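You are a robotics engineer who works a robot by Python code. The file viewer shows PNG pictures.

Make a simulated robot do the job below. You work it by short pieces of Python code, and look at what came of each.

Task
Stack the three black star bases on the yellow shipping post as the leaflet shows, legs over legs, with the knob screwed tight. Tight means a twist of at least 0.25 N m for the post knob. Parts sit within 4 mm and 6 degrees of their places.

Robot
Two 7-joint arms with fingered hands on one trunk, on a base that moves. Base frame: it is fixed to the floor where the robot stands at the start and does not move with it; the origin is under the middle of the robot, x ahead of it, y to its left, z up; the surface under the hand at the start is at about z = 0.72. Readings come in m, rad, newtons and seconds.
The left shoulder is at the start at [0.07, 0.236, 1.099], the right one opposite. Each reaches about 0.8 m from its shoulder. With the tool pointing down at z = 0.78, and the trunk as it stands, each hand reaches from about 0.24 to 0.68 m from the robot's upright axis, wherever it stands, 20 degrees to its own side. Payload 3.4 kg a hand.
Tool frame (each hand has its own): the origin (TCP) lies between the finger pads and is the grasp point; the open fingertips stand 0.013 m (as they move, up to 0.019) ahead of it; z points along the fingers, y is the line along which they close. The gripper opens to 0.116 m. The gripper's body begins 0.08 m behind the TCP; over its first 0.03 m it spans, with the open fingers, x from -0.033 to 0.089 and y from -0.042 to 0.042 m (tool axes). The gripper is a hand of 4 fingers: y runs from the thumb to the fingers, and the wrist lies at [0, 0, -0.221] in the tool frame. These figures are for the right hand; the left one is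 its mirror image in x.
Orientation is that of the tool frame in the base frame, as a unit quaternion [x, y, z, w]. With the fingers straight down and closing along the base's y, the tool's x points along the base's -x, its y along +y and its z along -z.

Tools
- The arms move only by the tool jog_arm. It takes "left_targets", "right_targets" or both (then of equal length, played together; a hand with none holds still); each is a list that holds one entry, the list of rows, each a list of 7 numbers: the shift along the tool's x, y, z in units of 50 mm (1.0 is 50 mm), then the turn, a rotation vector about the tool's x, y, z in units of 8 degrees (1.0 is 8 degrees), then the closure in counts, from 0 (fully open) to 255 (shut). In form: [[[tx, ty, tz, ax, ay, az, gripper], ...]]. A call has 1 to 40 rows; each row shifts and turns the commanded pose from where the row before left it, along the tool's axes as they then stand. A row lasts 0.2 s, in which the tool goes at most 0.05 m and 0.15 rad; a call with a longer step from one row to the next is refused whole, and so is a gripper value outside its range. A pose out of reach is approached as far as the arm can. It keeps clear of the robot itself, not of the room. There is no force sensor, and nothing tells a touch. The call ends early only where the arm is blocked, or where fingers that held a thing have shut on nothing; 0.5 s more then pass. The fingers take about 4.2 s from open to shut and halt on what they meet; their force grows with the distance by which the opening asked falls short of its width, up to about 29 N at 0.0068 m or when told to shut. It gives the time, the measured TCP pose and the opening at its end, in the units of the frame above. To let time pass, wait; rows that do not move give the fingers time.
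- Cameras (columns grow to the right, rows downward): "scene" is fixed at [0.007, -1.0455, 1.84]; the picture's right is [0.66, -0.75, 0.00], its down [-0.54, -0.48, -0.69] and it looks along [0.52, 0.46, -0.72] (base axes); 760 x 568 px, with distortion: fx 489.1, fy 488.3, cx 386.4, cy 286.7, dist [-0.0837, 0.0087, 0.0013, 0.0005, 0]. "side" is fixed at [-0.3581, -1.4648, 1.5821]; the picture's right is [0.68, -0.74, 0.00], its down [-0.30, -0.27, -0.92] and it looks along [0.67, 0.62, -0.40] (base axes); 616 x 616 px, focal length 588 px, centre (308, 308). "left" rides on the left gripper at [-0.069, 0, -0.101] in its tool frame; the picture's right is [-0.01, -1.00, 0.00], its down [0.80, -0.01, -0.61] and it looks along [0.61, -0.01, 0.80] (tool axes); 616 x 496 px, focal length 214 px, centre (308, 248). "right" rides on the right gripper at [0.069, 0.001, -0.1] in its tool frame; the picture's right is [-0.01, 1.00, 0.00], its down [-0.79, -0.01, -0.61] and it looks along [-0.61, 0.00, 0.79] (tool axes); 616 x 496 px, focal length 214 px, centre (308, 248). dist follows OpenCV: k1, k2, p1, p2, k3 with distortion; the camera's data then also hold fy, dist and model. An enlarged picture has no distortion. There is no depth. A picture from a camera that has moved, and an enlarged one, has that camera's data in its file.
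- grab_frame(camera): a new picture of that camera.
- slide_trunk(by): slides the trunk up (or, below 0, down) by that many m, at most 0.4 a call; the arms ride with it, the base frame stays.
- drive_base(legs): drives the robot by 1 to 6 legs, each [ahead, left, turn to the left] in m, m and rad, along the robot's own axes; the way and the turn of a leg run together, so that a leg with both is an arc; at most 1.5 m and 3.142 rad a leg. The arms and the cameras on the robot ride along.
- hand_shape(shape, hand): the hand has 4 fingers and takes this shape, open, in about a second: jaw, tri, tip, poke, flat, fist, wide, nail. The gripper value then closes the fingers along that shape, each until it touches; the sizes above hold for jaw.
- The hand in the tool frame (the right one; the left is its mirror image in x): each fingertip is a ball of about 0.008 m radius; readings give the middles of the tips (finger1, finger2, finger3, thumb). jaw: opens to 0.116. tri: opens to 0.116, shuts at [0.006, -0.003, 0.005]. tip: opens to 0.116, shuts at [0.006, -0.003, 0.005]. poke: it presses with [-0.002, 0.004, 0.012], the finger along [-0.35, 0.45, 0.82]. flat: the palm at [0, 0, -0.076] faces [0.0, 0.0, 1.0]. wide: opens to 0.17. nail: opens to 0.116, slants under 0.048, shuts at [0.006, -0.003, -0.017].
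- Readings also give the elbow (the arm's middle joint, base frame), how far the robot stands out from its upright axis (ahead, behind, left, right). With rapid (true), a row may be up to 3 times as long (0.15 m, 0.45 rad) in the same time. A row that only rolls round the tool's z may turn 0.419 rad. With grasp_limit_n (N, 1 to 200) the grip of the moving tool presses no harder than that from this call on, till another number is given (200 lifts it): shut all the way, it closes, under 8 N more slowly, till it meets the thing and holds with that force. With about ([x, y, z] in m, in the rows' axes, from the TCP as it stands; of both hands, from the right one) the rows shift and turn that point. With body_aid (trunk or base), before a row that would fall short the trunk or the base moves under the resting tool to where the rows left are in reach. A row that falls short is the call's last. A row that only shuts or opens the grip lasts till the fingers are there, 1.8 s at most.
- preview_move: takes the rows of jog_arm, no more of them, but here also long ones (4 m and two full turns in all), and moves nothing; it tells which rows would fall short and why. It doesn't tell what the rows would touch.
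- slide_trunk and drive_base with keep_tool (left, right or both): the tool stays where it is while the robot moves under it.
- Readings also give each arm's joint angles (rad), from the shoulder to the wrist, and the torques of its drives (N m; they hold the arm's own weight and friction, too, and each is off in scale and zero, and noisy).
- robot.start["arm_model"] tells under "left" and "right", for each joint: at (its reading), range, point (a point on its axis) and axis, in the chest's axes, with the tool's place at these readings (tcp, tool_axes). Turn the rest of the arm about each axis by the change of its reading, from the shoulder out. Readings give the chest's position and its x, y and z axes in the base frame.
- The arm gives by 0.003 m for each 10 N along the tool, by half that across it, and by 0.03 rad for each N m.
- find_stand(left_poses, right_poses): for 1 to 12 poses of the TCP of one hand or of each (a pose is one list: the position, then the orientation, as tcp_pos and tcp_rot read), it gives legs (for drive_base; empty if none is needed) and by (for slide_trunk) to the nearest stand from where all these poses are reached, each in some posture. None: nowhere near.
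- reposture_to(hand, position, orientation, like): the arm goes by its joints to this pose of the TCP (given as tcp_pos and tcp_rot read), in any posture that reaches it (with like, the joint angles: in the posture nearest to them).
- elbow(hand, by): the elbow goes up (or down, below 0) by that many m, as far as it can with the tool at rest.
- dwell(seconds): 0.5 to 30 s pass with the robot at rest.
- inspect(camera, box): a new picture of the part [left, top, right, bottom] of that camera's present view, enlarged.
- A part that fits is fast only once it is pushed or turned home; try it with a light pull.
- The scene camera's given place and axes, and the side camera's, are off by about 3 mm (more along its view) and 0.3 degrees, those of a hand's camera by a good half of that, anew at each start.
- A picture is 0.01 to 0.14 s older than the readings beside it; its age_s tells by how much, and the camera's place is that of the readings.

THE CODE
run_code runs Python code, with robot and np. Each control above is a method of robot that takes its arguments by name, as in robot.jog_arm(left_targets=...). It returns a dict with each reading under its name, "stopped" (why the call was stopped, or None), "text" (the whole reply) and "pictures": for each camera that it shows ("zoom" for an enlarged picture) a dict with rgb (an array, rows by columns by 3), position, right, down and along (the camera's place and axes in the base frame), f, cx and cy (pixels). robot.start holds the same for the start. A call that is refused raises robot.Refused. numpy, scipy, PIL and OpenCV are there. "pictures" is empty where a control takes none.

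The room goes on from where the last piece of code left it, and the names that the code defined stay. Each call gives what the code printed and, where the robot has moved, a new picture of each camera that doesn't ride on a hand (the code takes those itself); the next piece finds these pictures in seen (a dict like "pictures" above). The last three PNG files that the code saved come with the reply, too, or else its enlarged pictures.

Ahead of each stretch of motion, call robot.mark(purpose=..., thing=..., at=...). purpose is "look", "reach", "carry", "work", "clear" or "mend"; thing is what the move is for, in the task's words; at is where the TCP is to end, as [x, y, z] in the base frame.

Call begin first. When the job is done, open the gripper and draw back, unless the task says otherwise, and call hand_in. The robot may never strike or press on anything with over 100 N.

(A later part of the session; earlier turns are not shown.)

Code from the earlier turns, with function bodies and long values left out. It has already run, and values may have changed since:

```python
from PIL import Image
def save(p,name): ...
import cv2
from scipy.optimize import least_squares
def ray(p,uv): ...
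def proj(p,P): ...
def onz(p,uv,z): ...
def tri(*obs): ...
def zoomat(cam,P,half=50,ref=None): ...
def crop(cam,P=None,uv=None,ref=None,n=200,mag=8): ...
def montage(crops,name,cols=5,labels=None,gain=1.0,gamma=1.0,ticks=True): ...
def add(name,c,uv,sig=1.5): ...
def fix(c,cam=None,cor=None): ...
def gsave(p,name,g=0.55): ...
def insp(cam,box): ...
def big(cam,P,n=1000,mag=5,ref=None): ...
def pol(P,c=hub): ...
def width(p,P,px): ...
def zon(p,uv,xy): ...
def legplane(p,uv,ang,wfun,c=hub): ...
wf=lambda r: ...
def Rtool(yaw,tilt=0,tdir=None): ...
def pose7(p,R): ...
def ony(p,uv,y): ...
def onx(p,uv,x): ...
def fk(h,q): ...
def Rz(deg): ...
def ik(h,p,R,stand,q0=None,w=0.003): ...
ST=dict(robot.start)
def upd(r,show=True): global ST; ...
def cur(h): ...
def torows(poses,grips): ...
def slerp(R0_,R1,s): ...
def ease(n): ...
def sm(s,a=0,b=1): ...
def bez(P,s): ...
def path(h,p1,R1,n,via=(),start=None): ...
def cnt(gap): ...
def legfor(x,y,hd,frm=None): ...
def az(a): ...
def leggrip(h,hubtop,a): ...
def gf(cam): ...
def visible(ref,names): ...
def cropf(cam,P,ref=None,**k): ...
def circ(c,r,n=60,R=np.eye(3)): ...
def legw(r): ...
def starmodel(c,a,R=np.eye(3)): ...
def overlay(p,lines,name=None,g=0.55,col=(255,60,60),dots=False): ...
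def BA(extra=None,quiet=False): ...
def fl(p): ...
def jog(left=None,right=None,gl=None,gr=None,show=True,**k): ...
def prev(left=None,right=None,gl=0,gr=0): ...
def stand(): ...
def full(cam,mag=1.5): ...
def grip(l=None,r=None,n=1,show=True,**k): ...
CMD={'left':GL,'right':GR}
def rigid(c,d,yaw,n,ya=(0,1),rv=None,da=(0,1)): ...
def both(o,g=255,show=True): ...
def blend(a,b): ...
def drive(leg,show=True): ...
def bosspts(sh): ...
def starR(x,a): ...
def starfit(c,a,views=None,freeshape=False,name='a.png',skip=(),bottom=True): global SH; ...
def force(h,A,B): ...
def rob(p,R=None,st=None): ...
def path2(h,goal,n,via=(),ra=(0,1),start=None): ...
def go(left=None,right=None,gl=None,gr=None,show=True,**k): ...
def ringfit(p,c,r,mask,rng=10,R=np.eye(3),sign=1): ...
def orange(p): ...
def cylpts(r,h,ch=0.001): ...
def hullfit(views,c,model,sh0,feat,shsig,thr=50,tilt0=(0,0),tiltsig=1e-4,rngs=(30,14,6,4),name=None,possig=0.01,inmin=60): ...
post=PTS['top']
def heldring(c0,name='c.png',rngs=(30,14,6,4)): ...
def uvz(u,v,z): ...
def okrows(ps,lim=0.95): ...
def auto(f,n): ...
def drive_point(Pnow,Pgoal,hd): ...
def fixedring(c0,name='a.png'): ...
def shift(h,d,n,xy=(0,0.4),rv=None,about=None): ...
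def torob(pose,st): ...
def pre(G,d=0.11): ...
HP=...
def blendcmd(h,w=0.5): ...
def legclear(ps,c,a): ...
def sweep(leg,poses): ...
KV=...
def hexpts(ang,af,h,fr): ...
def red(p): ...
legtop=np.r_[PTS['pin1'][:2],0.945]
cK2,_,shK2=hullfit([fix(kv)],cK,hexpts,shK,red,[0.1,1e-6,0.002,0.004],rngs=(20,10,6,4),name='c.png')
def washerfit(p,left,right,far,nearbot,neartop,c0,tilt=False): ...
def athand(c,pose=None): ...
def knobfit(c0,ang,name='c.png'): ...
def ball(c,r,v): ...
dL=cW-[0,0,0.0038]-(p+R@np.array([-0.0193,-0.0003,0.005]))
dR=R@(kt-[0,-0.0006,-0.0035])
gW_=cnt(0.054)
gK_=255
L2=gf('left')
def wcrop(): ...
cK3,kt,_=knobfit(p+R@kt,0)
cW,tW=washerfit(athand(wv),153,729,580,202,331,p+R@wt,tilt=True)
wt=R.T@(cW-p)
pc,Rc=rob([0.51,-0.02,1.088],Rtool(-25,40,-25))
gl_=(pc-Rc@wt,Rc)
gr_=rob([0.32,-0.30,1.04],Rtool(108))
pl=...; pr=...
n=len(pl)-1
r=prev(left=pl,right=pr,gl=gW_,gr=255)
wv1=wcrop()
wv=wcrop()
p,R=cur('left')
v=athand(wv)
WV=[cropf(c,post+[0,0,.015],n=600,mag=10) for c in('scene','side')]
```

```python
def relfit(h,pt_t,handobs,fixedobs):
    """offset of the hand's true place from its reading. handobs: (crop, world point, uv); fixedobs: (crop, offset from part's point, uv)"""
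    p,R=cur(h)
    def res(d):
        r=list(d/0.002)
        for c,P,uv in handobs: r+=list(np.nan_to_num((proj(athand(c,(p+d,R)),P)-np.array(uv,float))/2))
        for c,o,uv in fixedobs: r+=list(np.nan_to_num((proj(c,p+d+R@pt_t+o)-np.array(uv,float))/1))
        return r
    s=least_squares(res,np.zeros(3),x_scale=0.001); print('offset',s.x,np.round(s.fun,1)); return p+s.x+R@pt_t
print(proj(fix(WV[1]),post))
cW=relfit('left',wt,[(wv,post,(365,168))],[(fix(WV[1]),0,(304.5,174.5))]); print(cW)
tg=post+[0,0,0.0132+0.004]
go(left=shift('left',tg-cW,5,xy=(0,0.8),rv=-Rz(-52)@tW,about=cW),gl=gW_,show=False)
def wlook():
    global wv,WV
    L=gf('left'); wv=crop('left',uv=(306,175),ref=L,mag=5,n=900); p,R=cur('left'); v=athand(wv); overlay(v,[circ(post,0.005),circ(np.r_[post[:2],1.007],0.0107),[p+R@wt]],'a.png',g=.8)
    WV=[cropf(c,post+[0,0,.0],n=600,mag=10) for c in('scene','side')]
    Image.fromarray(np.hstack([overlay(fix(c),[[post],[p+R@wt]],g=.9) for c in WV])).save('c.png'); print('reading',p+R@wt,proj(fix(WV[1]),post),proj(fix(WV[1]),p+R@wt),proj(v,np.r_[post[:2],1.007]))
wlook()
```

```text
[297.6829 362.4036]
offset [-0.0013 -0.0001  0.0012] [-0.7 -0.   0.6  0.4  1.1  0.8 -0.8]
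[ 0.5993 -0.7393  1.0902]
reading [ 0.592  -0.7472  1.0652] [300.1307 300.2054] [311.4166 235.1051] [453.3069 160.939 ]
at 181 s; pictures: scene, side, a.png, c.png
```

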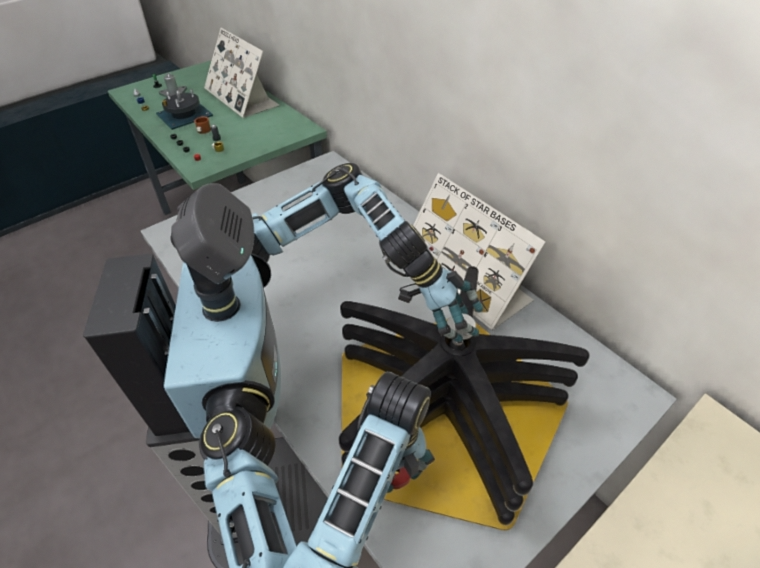

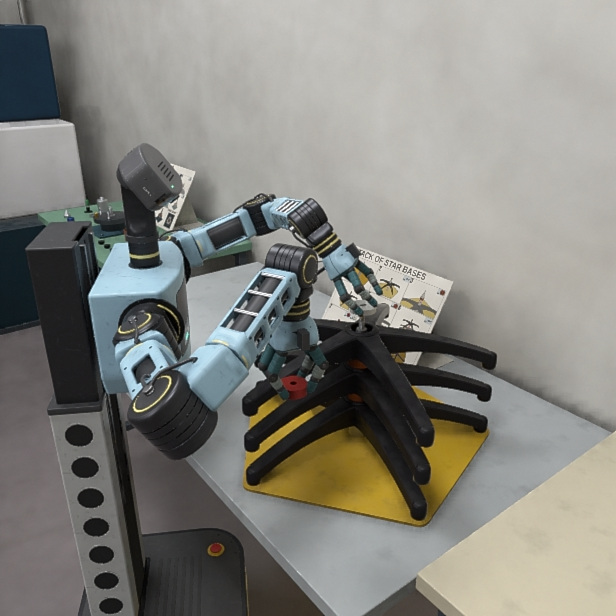

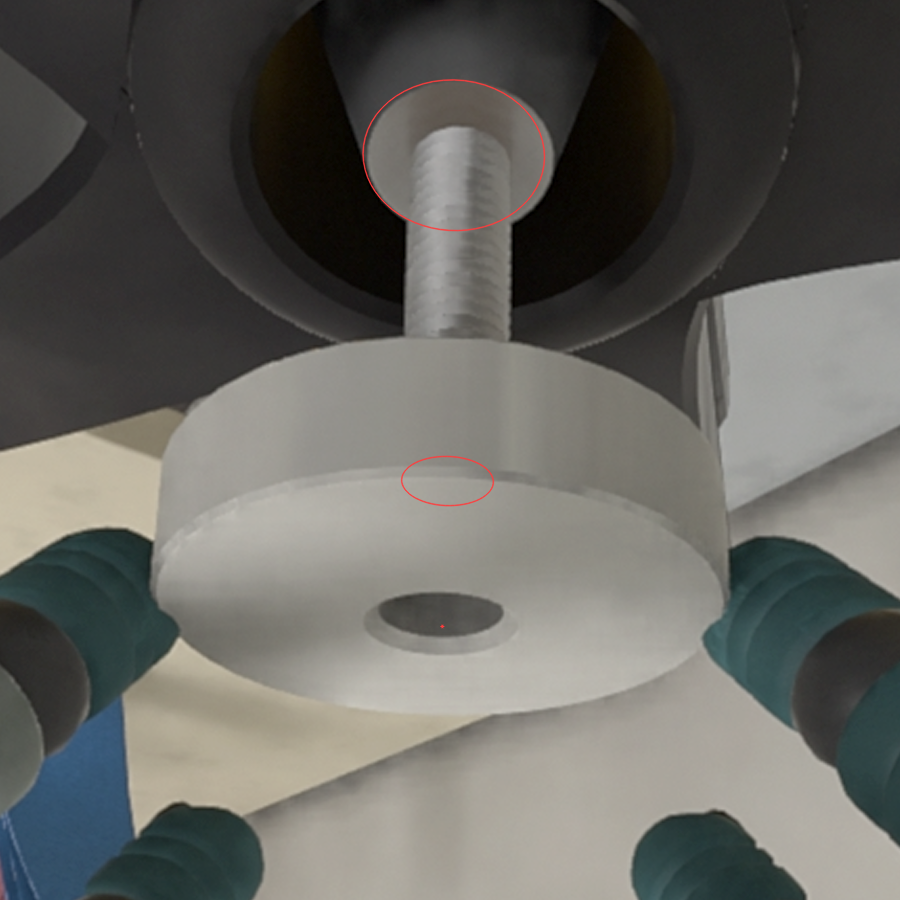

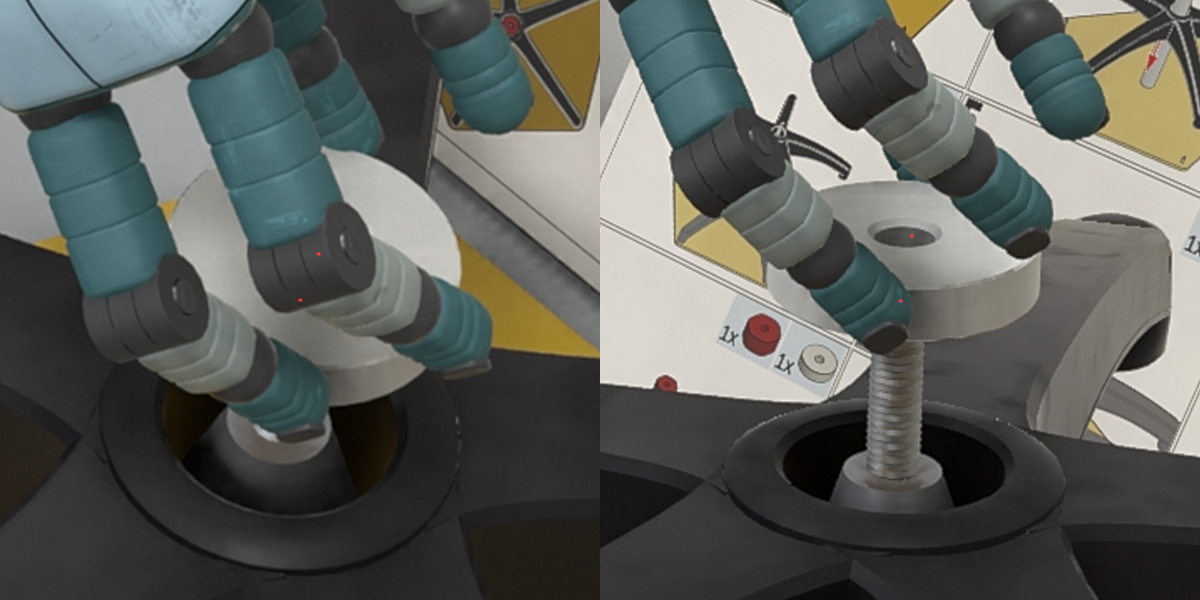

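```python
nan=np.nan
p,R=cur('left'); v=athand(wv); zz=[z for z in np.linspace(1.007,1.05,200) if proj(v,np.r_[post[:2],z])[1]>330][0]
cW=relfit('left',wt,[(wv,np.r_[post[:2],1.007],(461,163)),(wv,np.r_[post[:2],zz],(458.5,nan)),(wv,np.r_[post[:2],zz],(458.5,nan))],[(fix(WV[1]),0,(303.5,232))]); print(cW,post)
d=post-cW; d[:2]+=0.0002*np.array([0.9,0.44]); d[2]=-0.013; print(d)
A=dict(ST)
go(left=shift('left',d,7,xy=(0,0.25)),gl=gW_,show=False); print(force('left',A,ST))
wlook()
```

```text
offset [-0.0015  0.0009  0.001 ] [-0.8  0.5  0.5  0.2  0.5 -0.   0.  -0.   0.   0.5 -0.4]
[ 0.5905 -0.7463  1.0663] [ 0.5913 -0.7453  1.0492]
[ 0.0011  0.0011 -0.013 ]
[-0.5  -1.57  0.89  0.44 -0.03  0.22]
reading [ 0.5931 -0.7438  1.0527] [300.1307 300.2054] [300.2362 281.3138] [430.6231 266.4715]
at 183 s; pictures: scene, side, a.png, c.png
```

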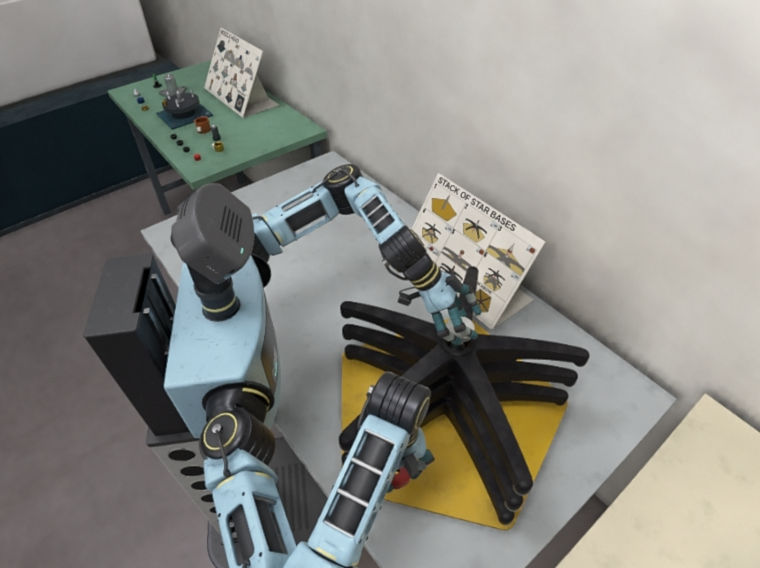

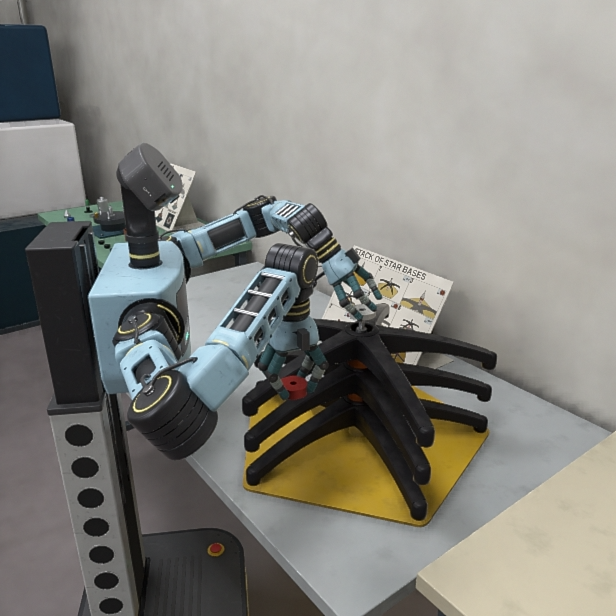

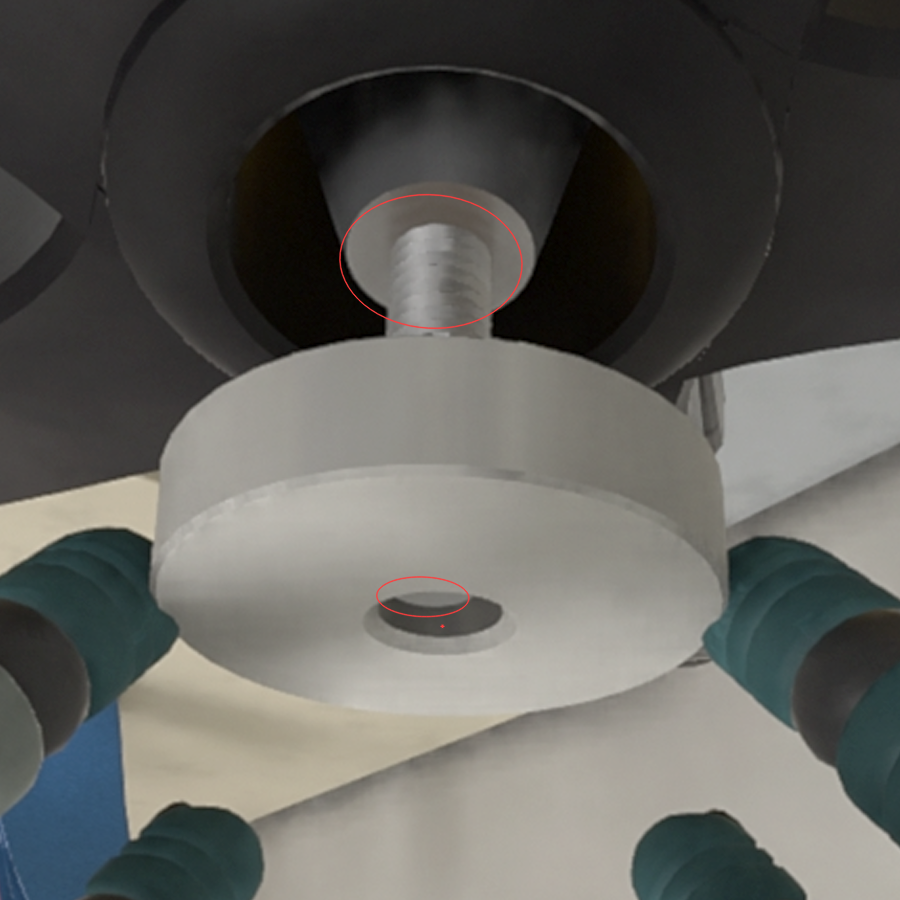

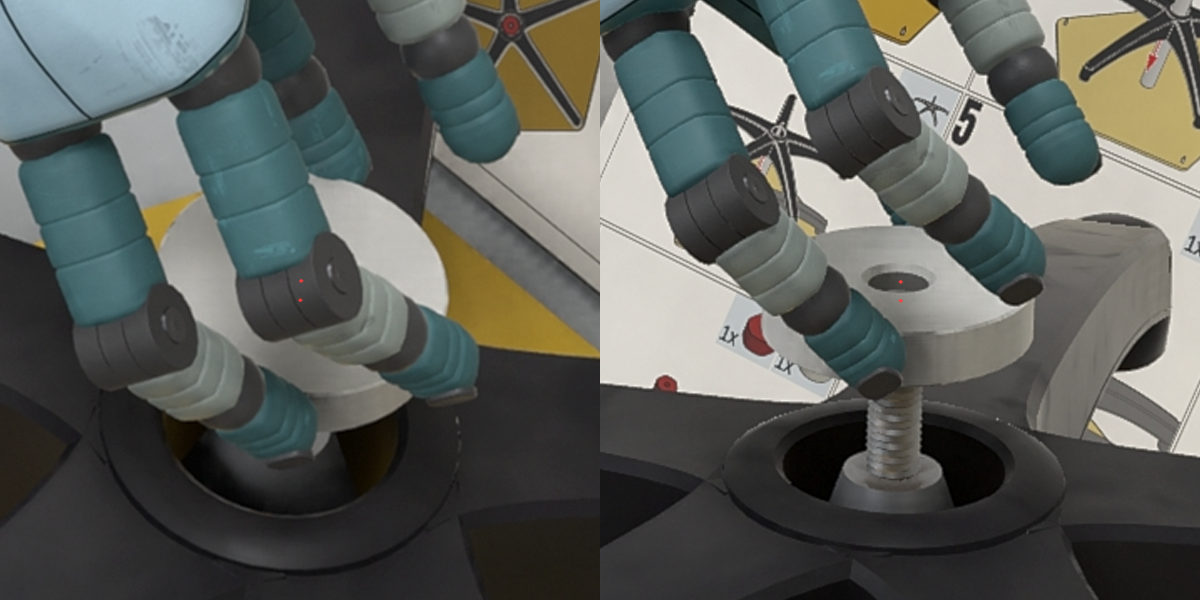

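```python
d=0.0005*az(-53)-0.0003*az(26)+[0,0,-0.0308]
A=dict(ST)
go(left=shift('left',d,7,xy=(0,0.3)),gl=gW_,show=False); print(force('left',A,ST))
wlook()
```

```text
[ 0.39 -0.52  0.38  0.12  0.12 -0.08]
reading [ 0.5927 -0.7438  1.0212] [300.1307 300.2054] [294.0641 410.7435] [427.8467 509.5576]
at 185 s; pictures: scene, side, a.png, c.png
```

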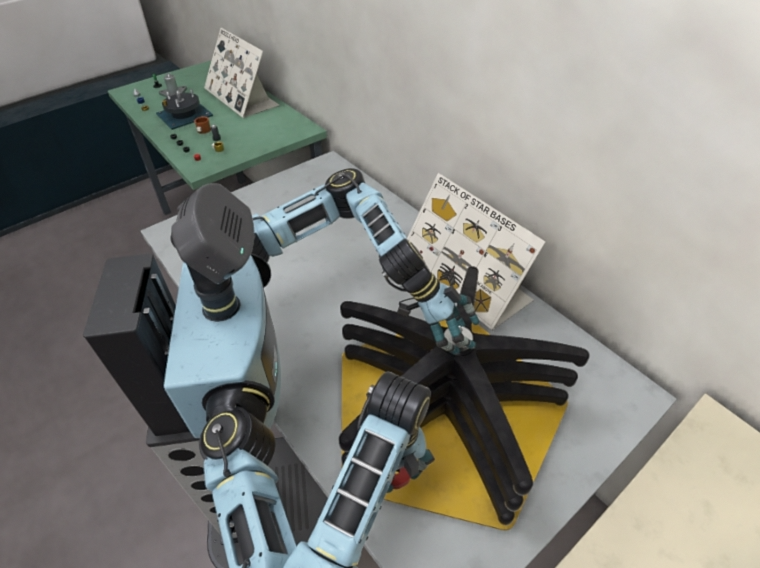

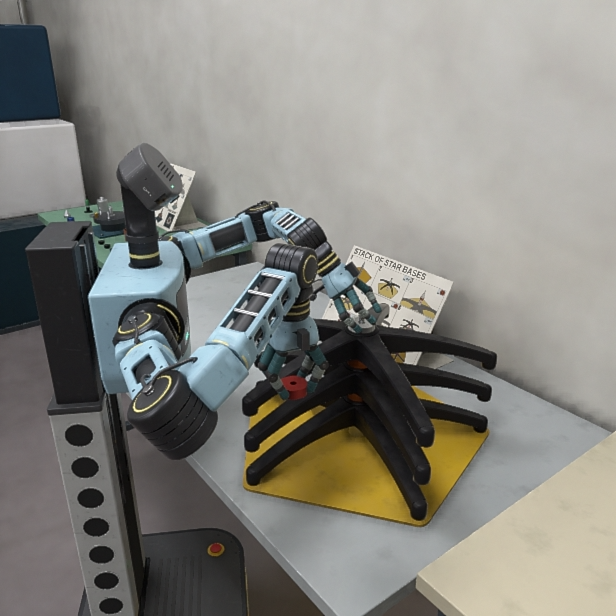

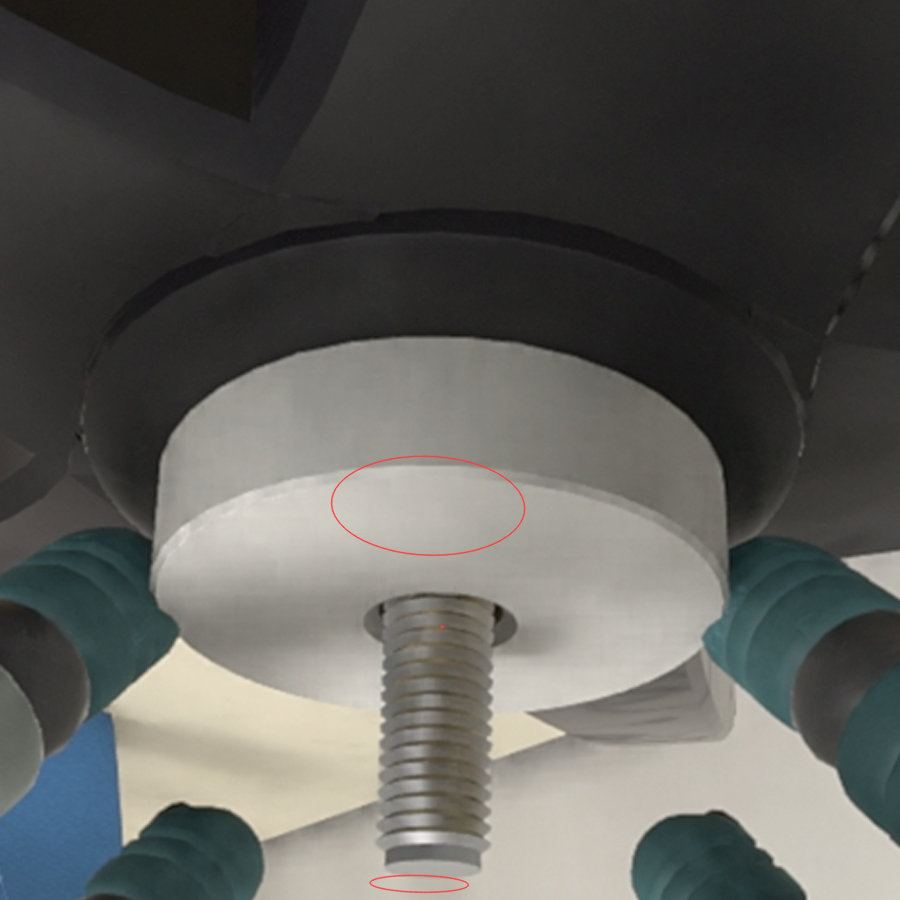

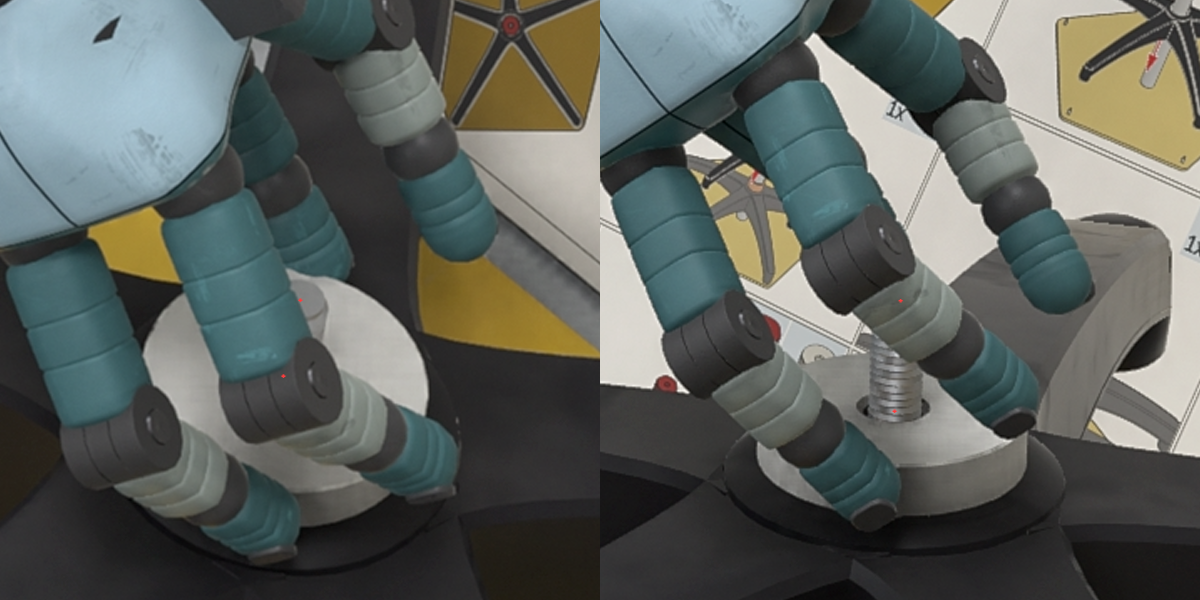

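```python
blendcmd('right',0.5)
gl_=(np.r_[(post+0.19*az(92))[:2],1.05],Rtool(-88,42,-88))
Rk=Rtool(72); gr_=(np.r_[post[:2],1.083]-Rk@kt,Rk)
p,R=CMD['left']
n=14
pl=path2('left',gl_,10,via=[p-0.06*R[:,2]+0.05*az(116)],ra=(0.3,1)); pl+= [pl[-1]]*(n-10)
pr=path2('right',gr_,n,via=[CMD['right'][0]+[0.05,0.01,0.04],gr_[0]+[-0.06,-0.02,0.03]])
print([round(float(min(np.linalg.norm(a[0]+a[1]@h1-b[0]-b[1]@h2) for h1 in HP for h2 in HP*[-1,1,1])),3) for a,b in zip(pl,pr)])
print([(round(float(np.hypot(*(b[0]-post)[:2])),3),round(float(b[0][2]),3)) for b in pr])
r=prev(left=pl,right=pr,gr=255); assert 'every row is in reach' in r['text']
robot.mark(purpose='clear',thing='white washer',at=fl(gl_[0]))
grip(l=cnt(0.08),show=False); print(ST['left_finger_gap']); assert ST['left_finger_gap']>0.072
robot.mark(purpose='carry',thing='post knob',at=fl(gr_[0]-[0,0,0.011]))
go(pl,pr,cnt(0.08),255)
def klook(z=1.05):
    global KV,LV,RV
    LV=cropf('left',np.r_[post[:2],z],gf('left'),n=600,mag=10); KV=[cropf(c,np.r_[post[:2],z],n=600,mag=12) for c in('scene','side')]
    Image.fromarray(np.hstack([overlay(athand(LV),[],g=.8),overlay(fix(KV[1]),[[post]],g=.8)])).save('a.png')
    RV=crop('right',uv=(308,205),ref=gf('right'),mag=3,n=600)
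    Image.fromarray(np.hstack([overlay(athand(RV),[circ(np.r_[post[:2],1.022],0.03)],g=.8),overlay(fix(KV[0]),[[post]],g=.8)])).save('b.png')
klook()
p,R=cur('right'); cK3,kt,ka=knobfit(p+R@kt,42)
```

```text
[0.193, 0.191, 0.185, 0.174, 0.159, 0.139, 0.131, 0.132, 0.141, 0.135, 0.122, 0.112, 0.108, 0.106, 0.106]
[(0.328, 1.039), (0.326, 1.041), (0.319, 1.045), (0.306, 1.052), (0.284, 1.06), (0.253, 1.069), (0.213, 1.078), (0.169, 1.085), (0.124, 1.09), (0.083, 1.091), (0.05, 1.09), (0.026, 1.087), (0.011, 1.083), (0.003, 1.08), (0.001, 1.079)]
every row is in reach
left fingertips at the last pose, as now bent (base frame): [[0.548, -0.545, 1.034], [0.553, -0.574, 1.06], [0.617, -0.571, 1.06], [0.619, -0.543, 1.034]]
right fingertips at the last pose, as now bent (base frame): [[0.62, -0.736, 1.075], [0.609, -0.772, 1.075], [0.564, -0.757, 1.075], [0.577, -0.722, 1.076]]
0.08
t 190.7 stopped None base [0.2124, -0.4033, -0.68] chest [0.2175, -0.404, 1.1022]
  left [ 0.5851 -0.555   1.0508] x [ 0.0297 -0.7433  0.6683] z [ 0.0174 -0.6681 -0.7438] gap 0.08 
     q [1.731, 1.3, -1.236, 2.48, -1.424, 1.148, 1.983] tq [5.83, -1.58, 3.21, -2.65, -0.23, -0.43, 0.08] elb [0.6563, -0.1259, 1.1257]
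  right [ 0.5914 -0.7469  1.0793] x [0.3129 0.9498 0.0016] z [ 0.0016  0.0012 -1.    ] gap 0.0336 
     q [1.995, 0.18, -1.56, 1.105, -1.23, 1.827, -2.529] tq [15.75, 0.97, 5.61, -0.8, -0.07, -0.04, -0.04] elb [0.3031, -0.8029, 1.2154]
top centre [ 0.5908 -0.746   1.0835] tilt deg [ 0.0002 -0.0002] shape [0.7729 0.0485 0.017  0.015 ] med res 0.44 [94]
knob top in tool [ 0.0006 -0.0008 -0.0042] corner angle 44.28515128655993
at 191 s; pictures: scene, side, a.png, b.png, c.png
```

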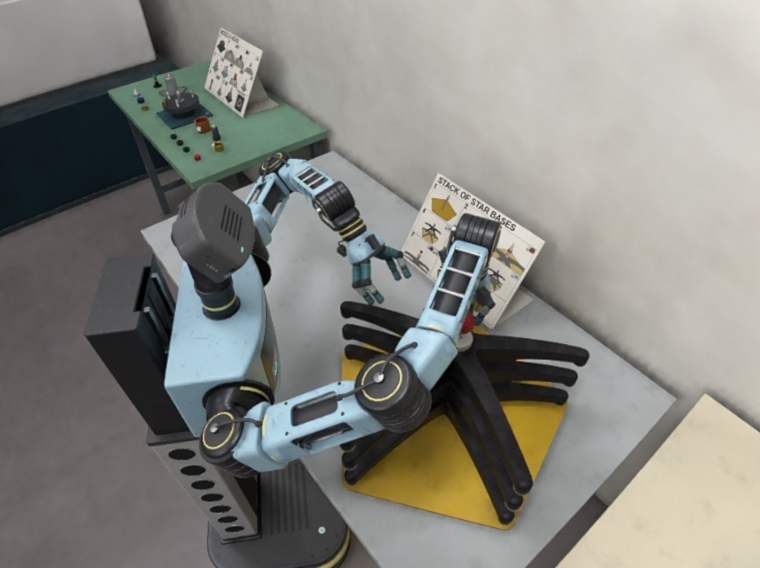

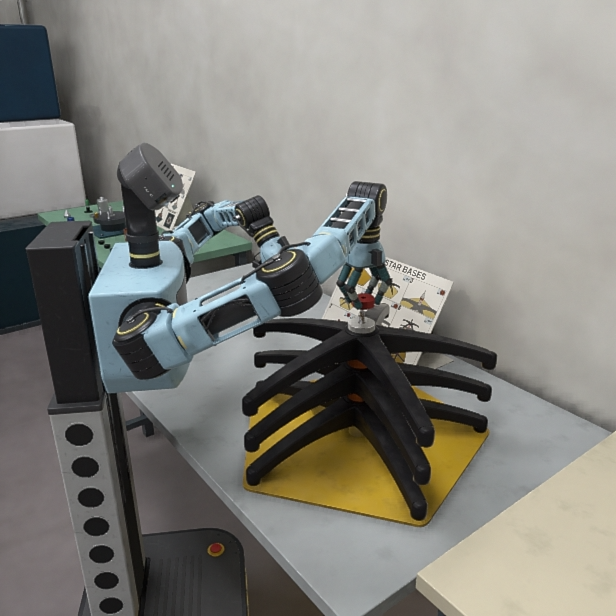

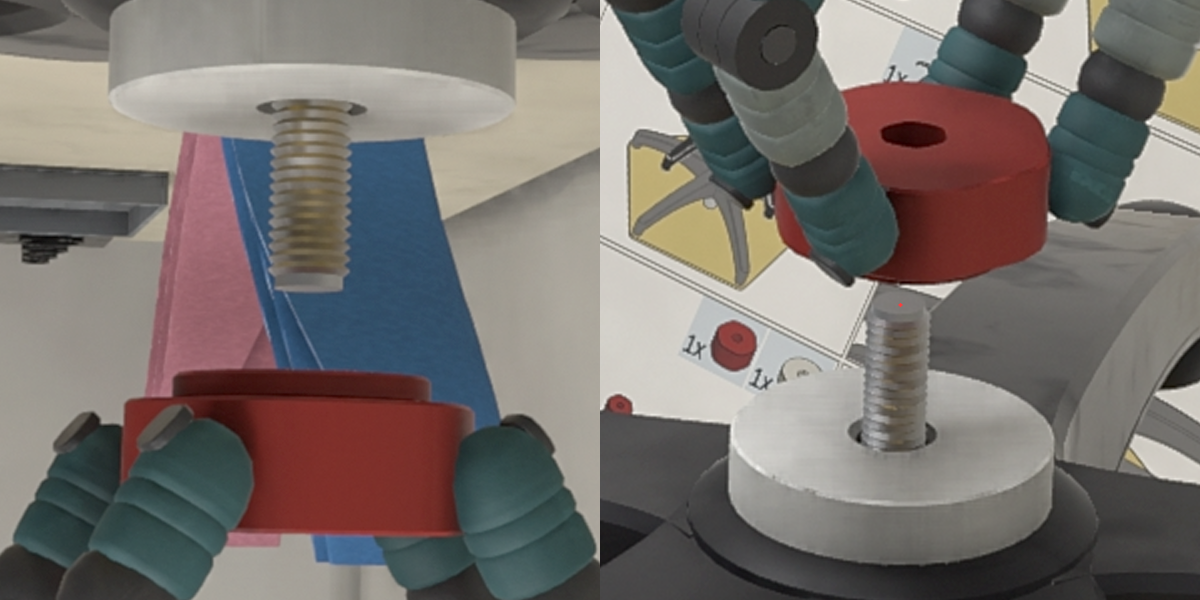

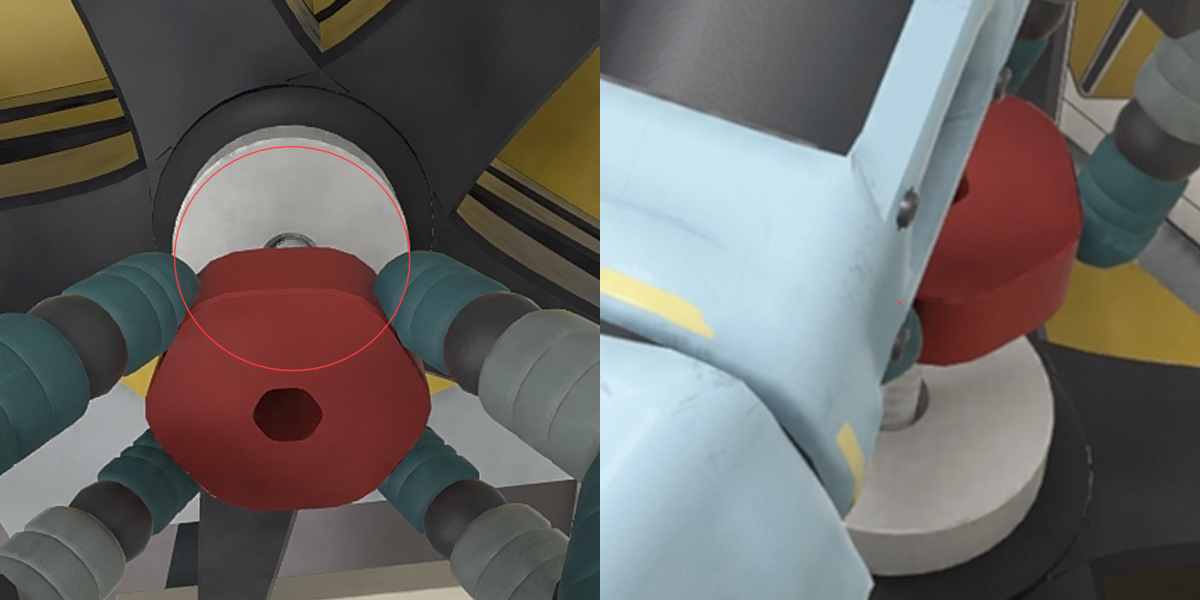

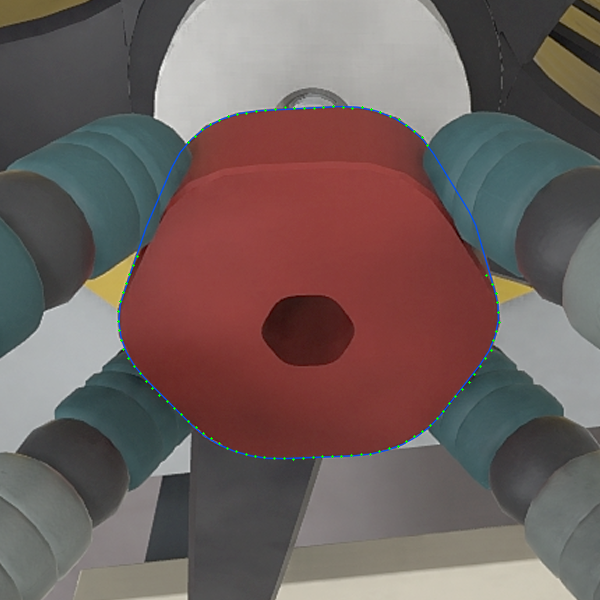

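```python
go(right=shift('right',[0.0007,0.0018,-0.0118],4,xy=(0,0.7)),gr=255,show=False); print(cur('right'),ST['right_joint torques'])
klook()
```

```text
(array([ 0.5947, -0.7436,  1.0675]), array([[ 0.3129,  0.9498,  0.0016],
       [ 0.9498, -0.3129,  0.0012],
       [ 0.0016,  0.0012, -1.    ]])) [15.25, 1.6, 5.74, -0.5, -0.08, -0.16, 0.0]
at 192 s; pictures: scene, side, a.png, b.png
```

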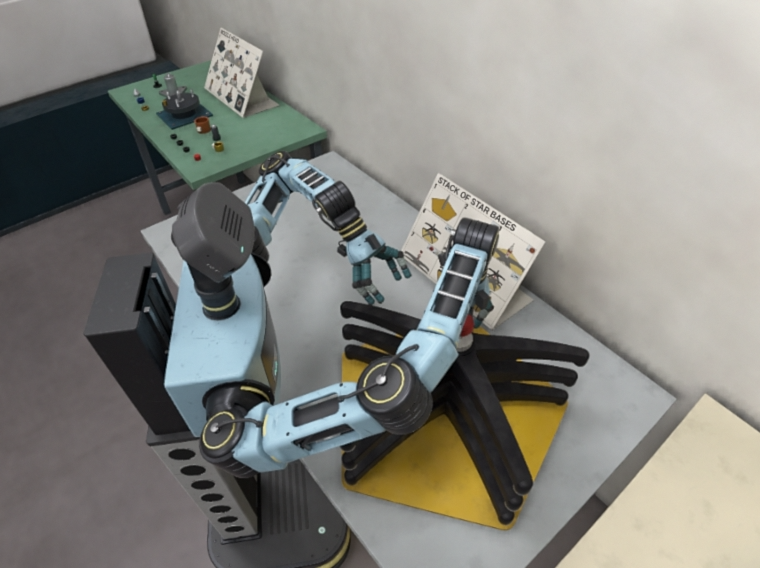

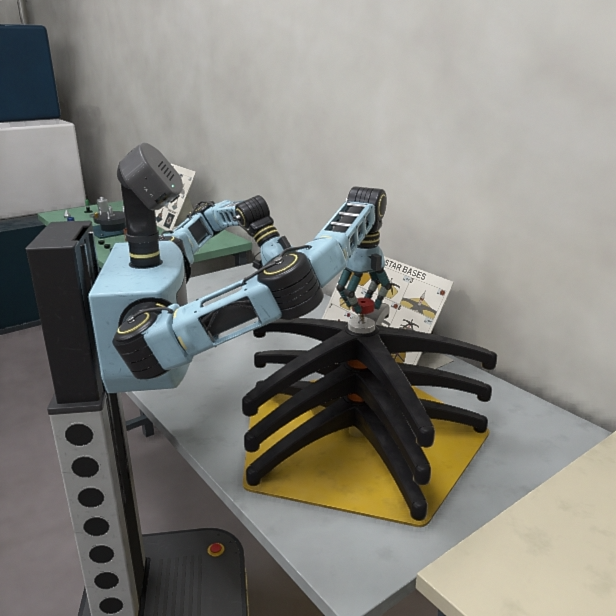

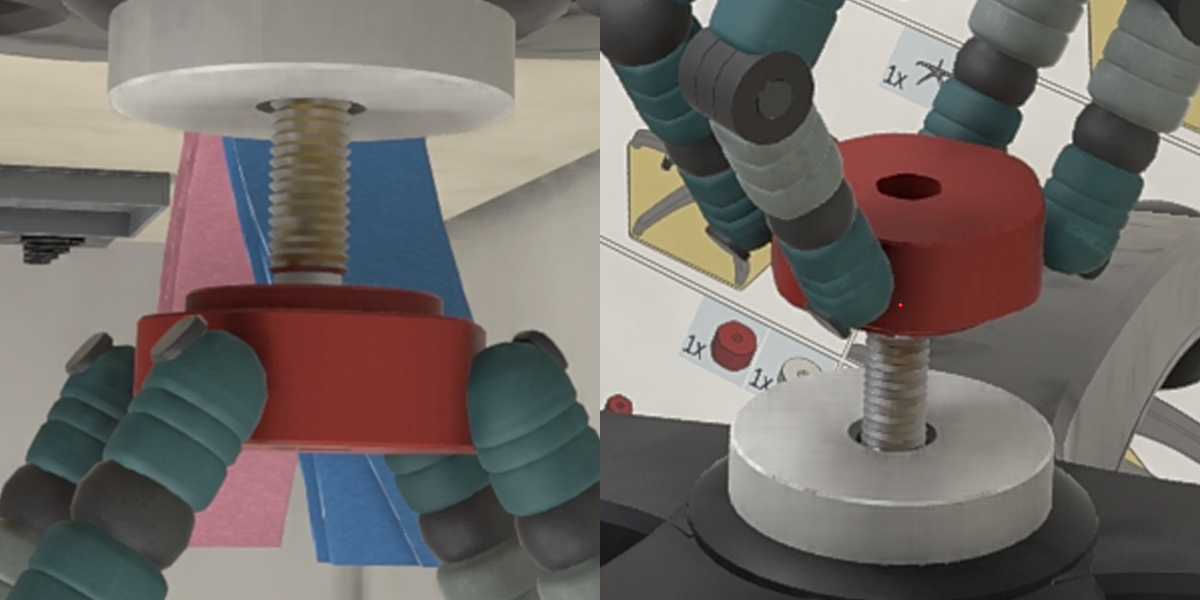

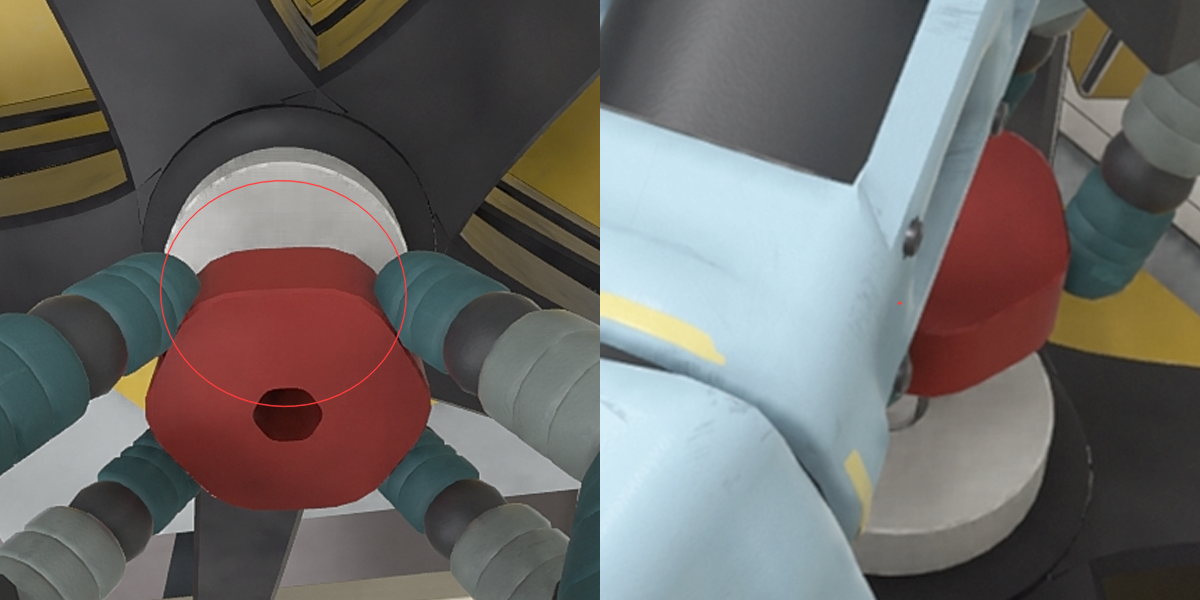

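```python
A=dict(ST)
go(right=shift('right',[-0.0005,0.0003,-0.0045],4,xy=(0,0.4)),gr=255,show=False); print(cur('right')[0],ST['right_joint torques'],force('right',A,ST))
klook()
```

```text
[ 0.5924 -0.7442  1.0622] [15.66, 1.52, 5.8, -0.79, -0.06, -0.06, -0.02] [ 2.2  -0.32  1.73  0.05  0.59  0.02]
at 193 s; pictures: scene, side, a.png, b.png
```

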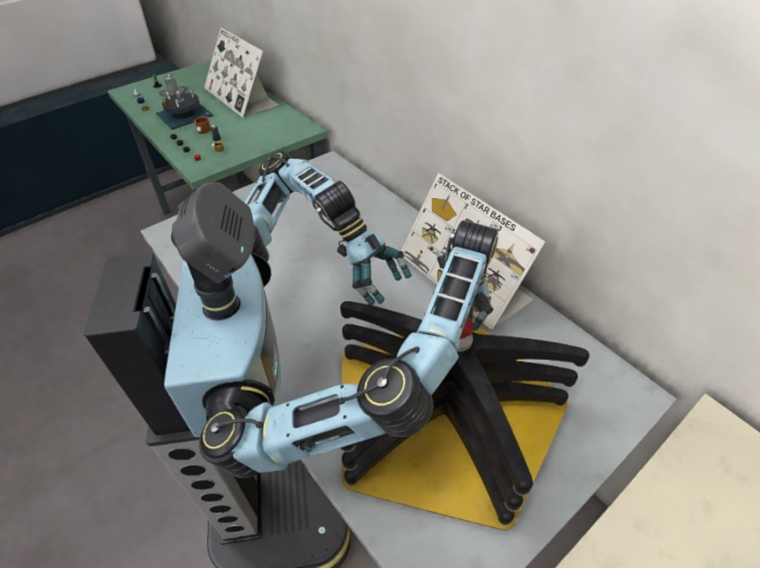

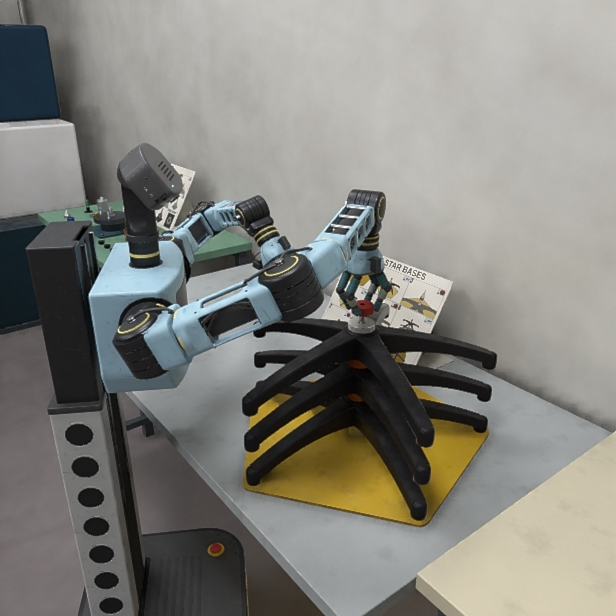

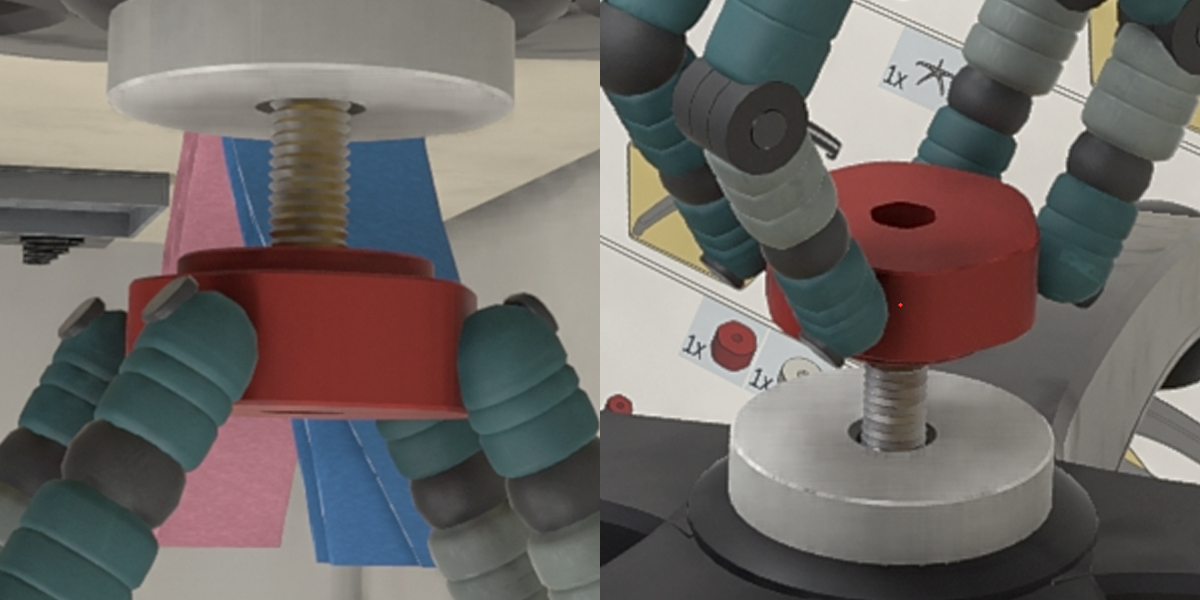

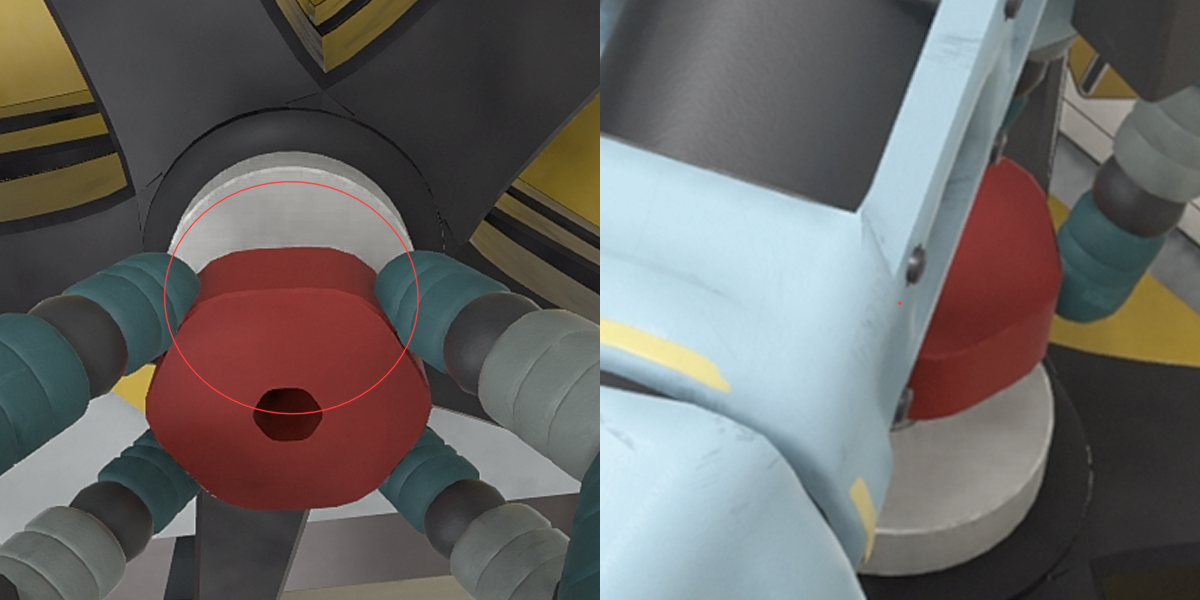

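```python
Lref=gf('left'); uvK=tuple(proj(fix(Lref),np.r_[post[:2],1.045]))
def kgap(name=None):
    c=crop('left',uv=uvK,ref=Lref,n=600,mag=10)
    # same pixel window every time
    z=robot.inspect(camera='left',box=[int(uvK[0])-51,int(uvK[1])-41,int(uvK[0])+51,int(uvK[1])+41])['pictures']['zoom']
    g=red(z); col=g[:,[255,260,265,270,345,350,355,360]].mean(1); i=np.argmax(col>90); v=i-(col[i]-90)/(col[i]-col[i-1])
    if name: Image.fromarray(np.hstack([z['rgb'][::-1,::-1],cv2.resize(cropf('side',np.r_[post[:2],1.04],n=600,mag=12)['rgb'],(496,496)),cv2.resize(crop('right',uv=(308,215),ref=gf('right'),mag=3,n=600)['rgb'],(496,496))])).save(name)
    return v/z['f']*0.295*1000
k0=kgap(); print(k0)
A=dict(ST)
for i in range(3):
    go(right=shift('right',[0,0,-0.0025],2),gr=255,show=False); k1=kgap('a.png'); print(cur('right')[0],ST['right_joint torques'],force('right',A,ST),k1)
    if k0-k1<1.6: break
    k0=k1
```

```text
55.499289070747466
[ 0.5915 -0.7436  1.0604] [15.34, 1.67, 5.59, -0.55, -0.03, 0.16, -0.01] [-2.03  0.03 -0.98 -0.04 -0.23 -0.01] 53.233824828813255
[ 0.5915 -0.7443  1.0583] [15.08, 1.87, 5.54, -0.57, -0.11, 0.18, -0.02] [-2.5  -0.39 -1.54 -0.03 -0.34  0.  ] 51.29147970898665
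[ 0.592  -0.745   1.0558] [15.55, 1.28, 5.84, -0.68, -0.05, -0.1, -0.02] [ 0.27  0.41 -0.22 -0.07  0.02  0.  ] 48.80837107255479
at 196 s; pictures: scene, side, a.png
```

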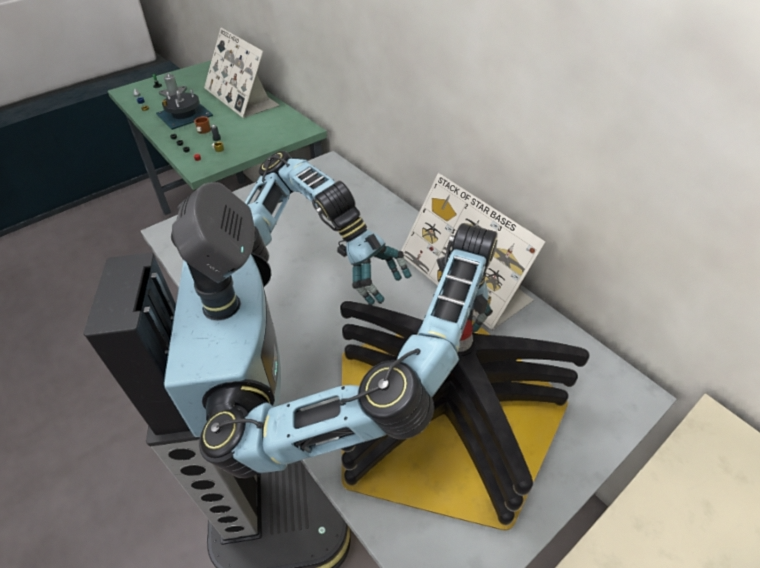

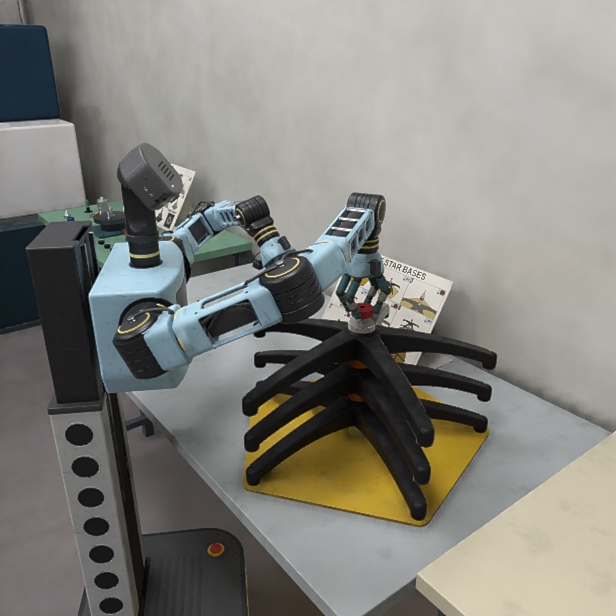

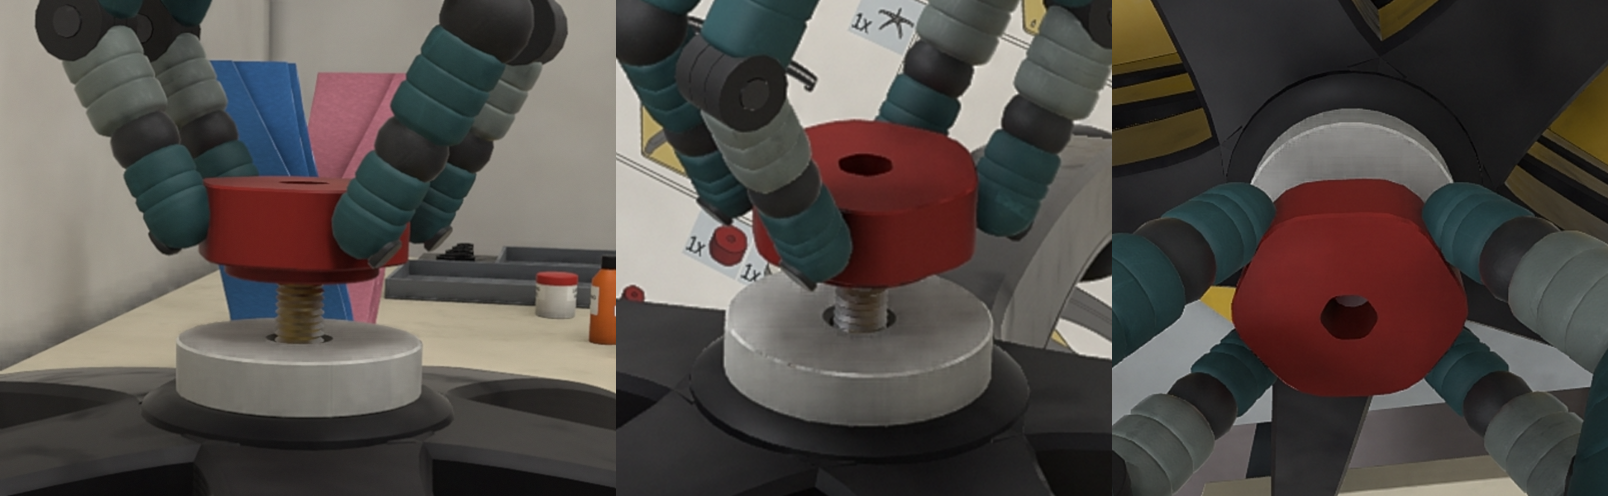

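```python
k0=k1
for i in range(3):
    go(right=shift('right',[0,0,-0.0045],3),gr=255,show=False); k1=kgap('a.png'); print(cur('right')[0],ST['right_joint torques'],force('right',A,ST),k1)
    if k0-k1<3.6: break
    k0=k1
```

```text
[ 0.5934 -0.7451  1.0502] [15.56, 1.38, 5.94, -0.74, -0.07, -0.1, -0.02] [ 0.24  0.23 -0.09 -0.04  0.01  0.  ] 44.2414997390918
[ 0.5928 -0.7438  1.0467] [15.75, 2.29, 5.78, -0.7, -0.27, 0.27, -0.03] [-3.52 -0.91 -0.34 -0.1  -0.54  0.01] 40.341956689786656
[ 0.5917 -0.7438  1.0457] [9.72, 0.61, 2.43, -0.01, 0.01, 0.57, -0.01] [  2.18  -0.83 -11.11   0.07   1.09  -0.01] 40.39186602791654
at 200 s; pictures: scene, side, a.png
```

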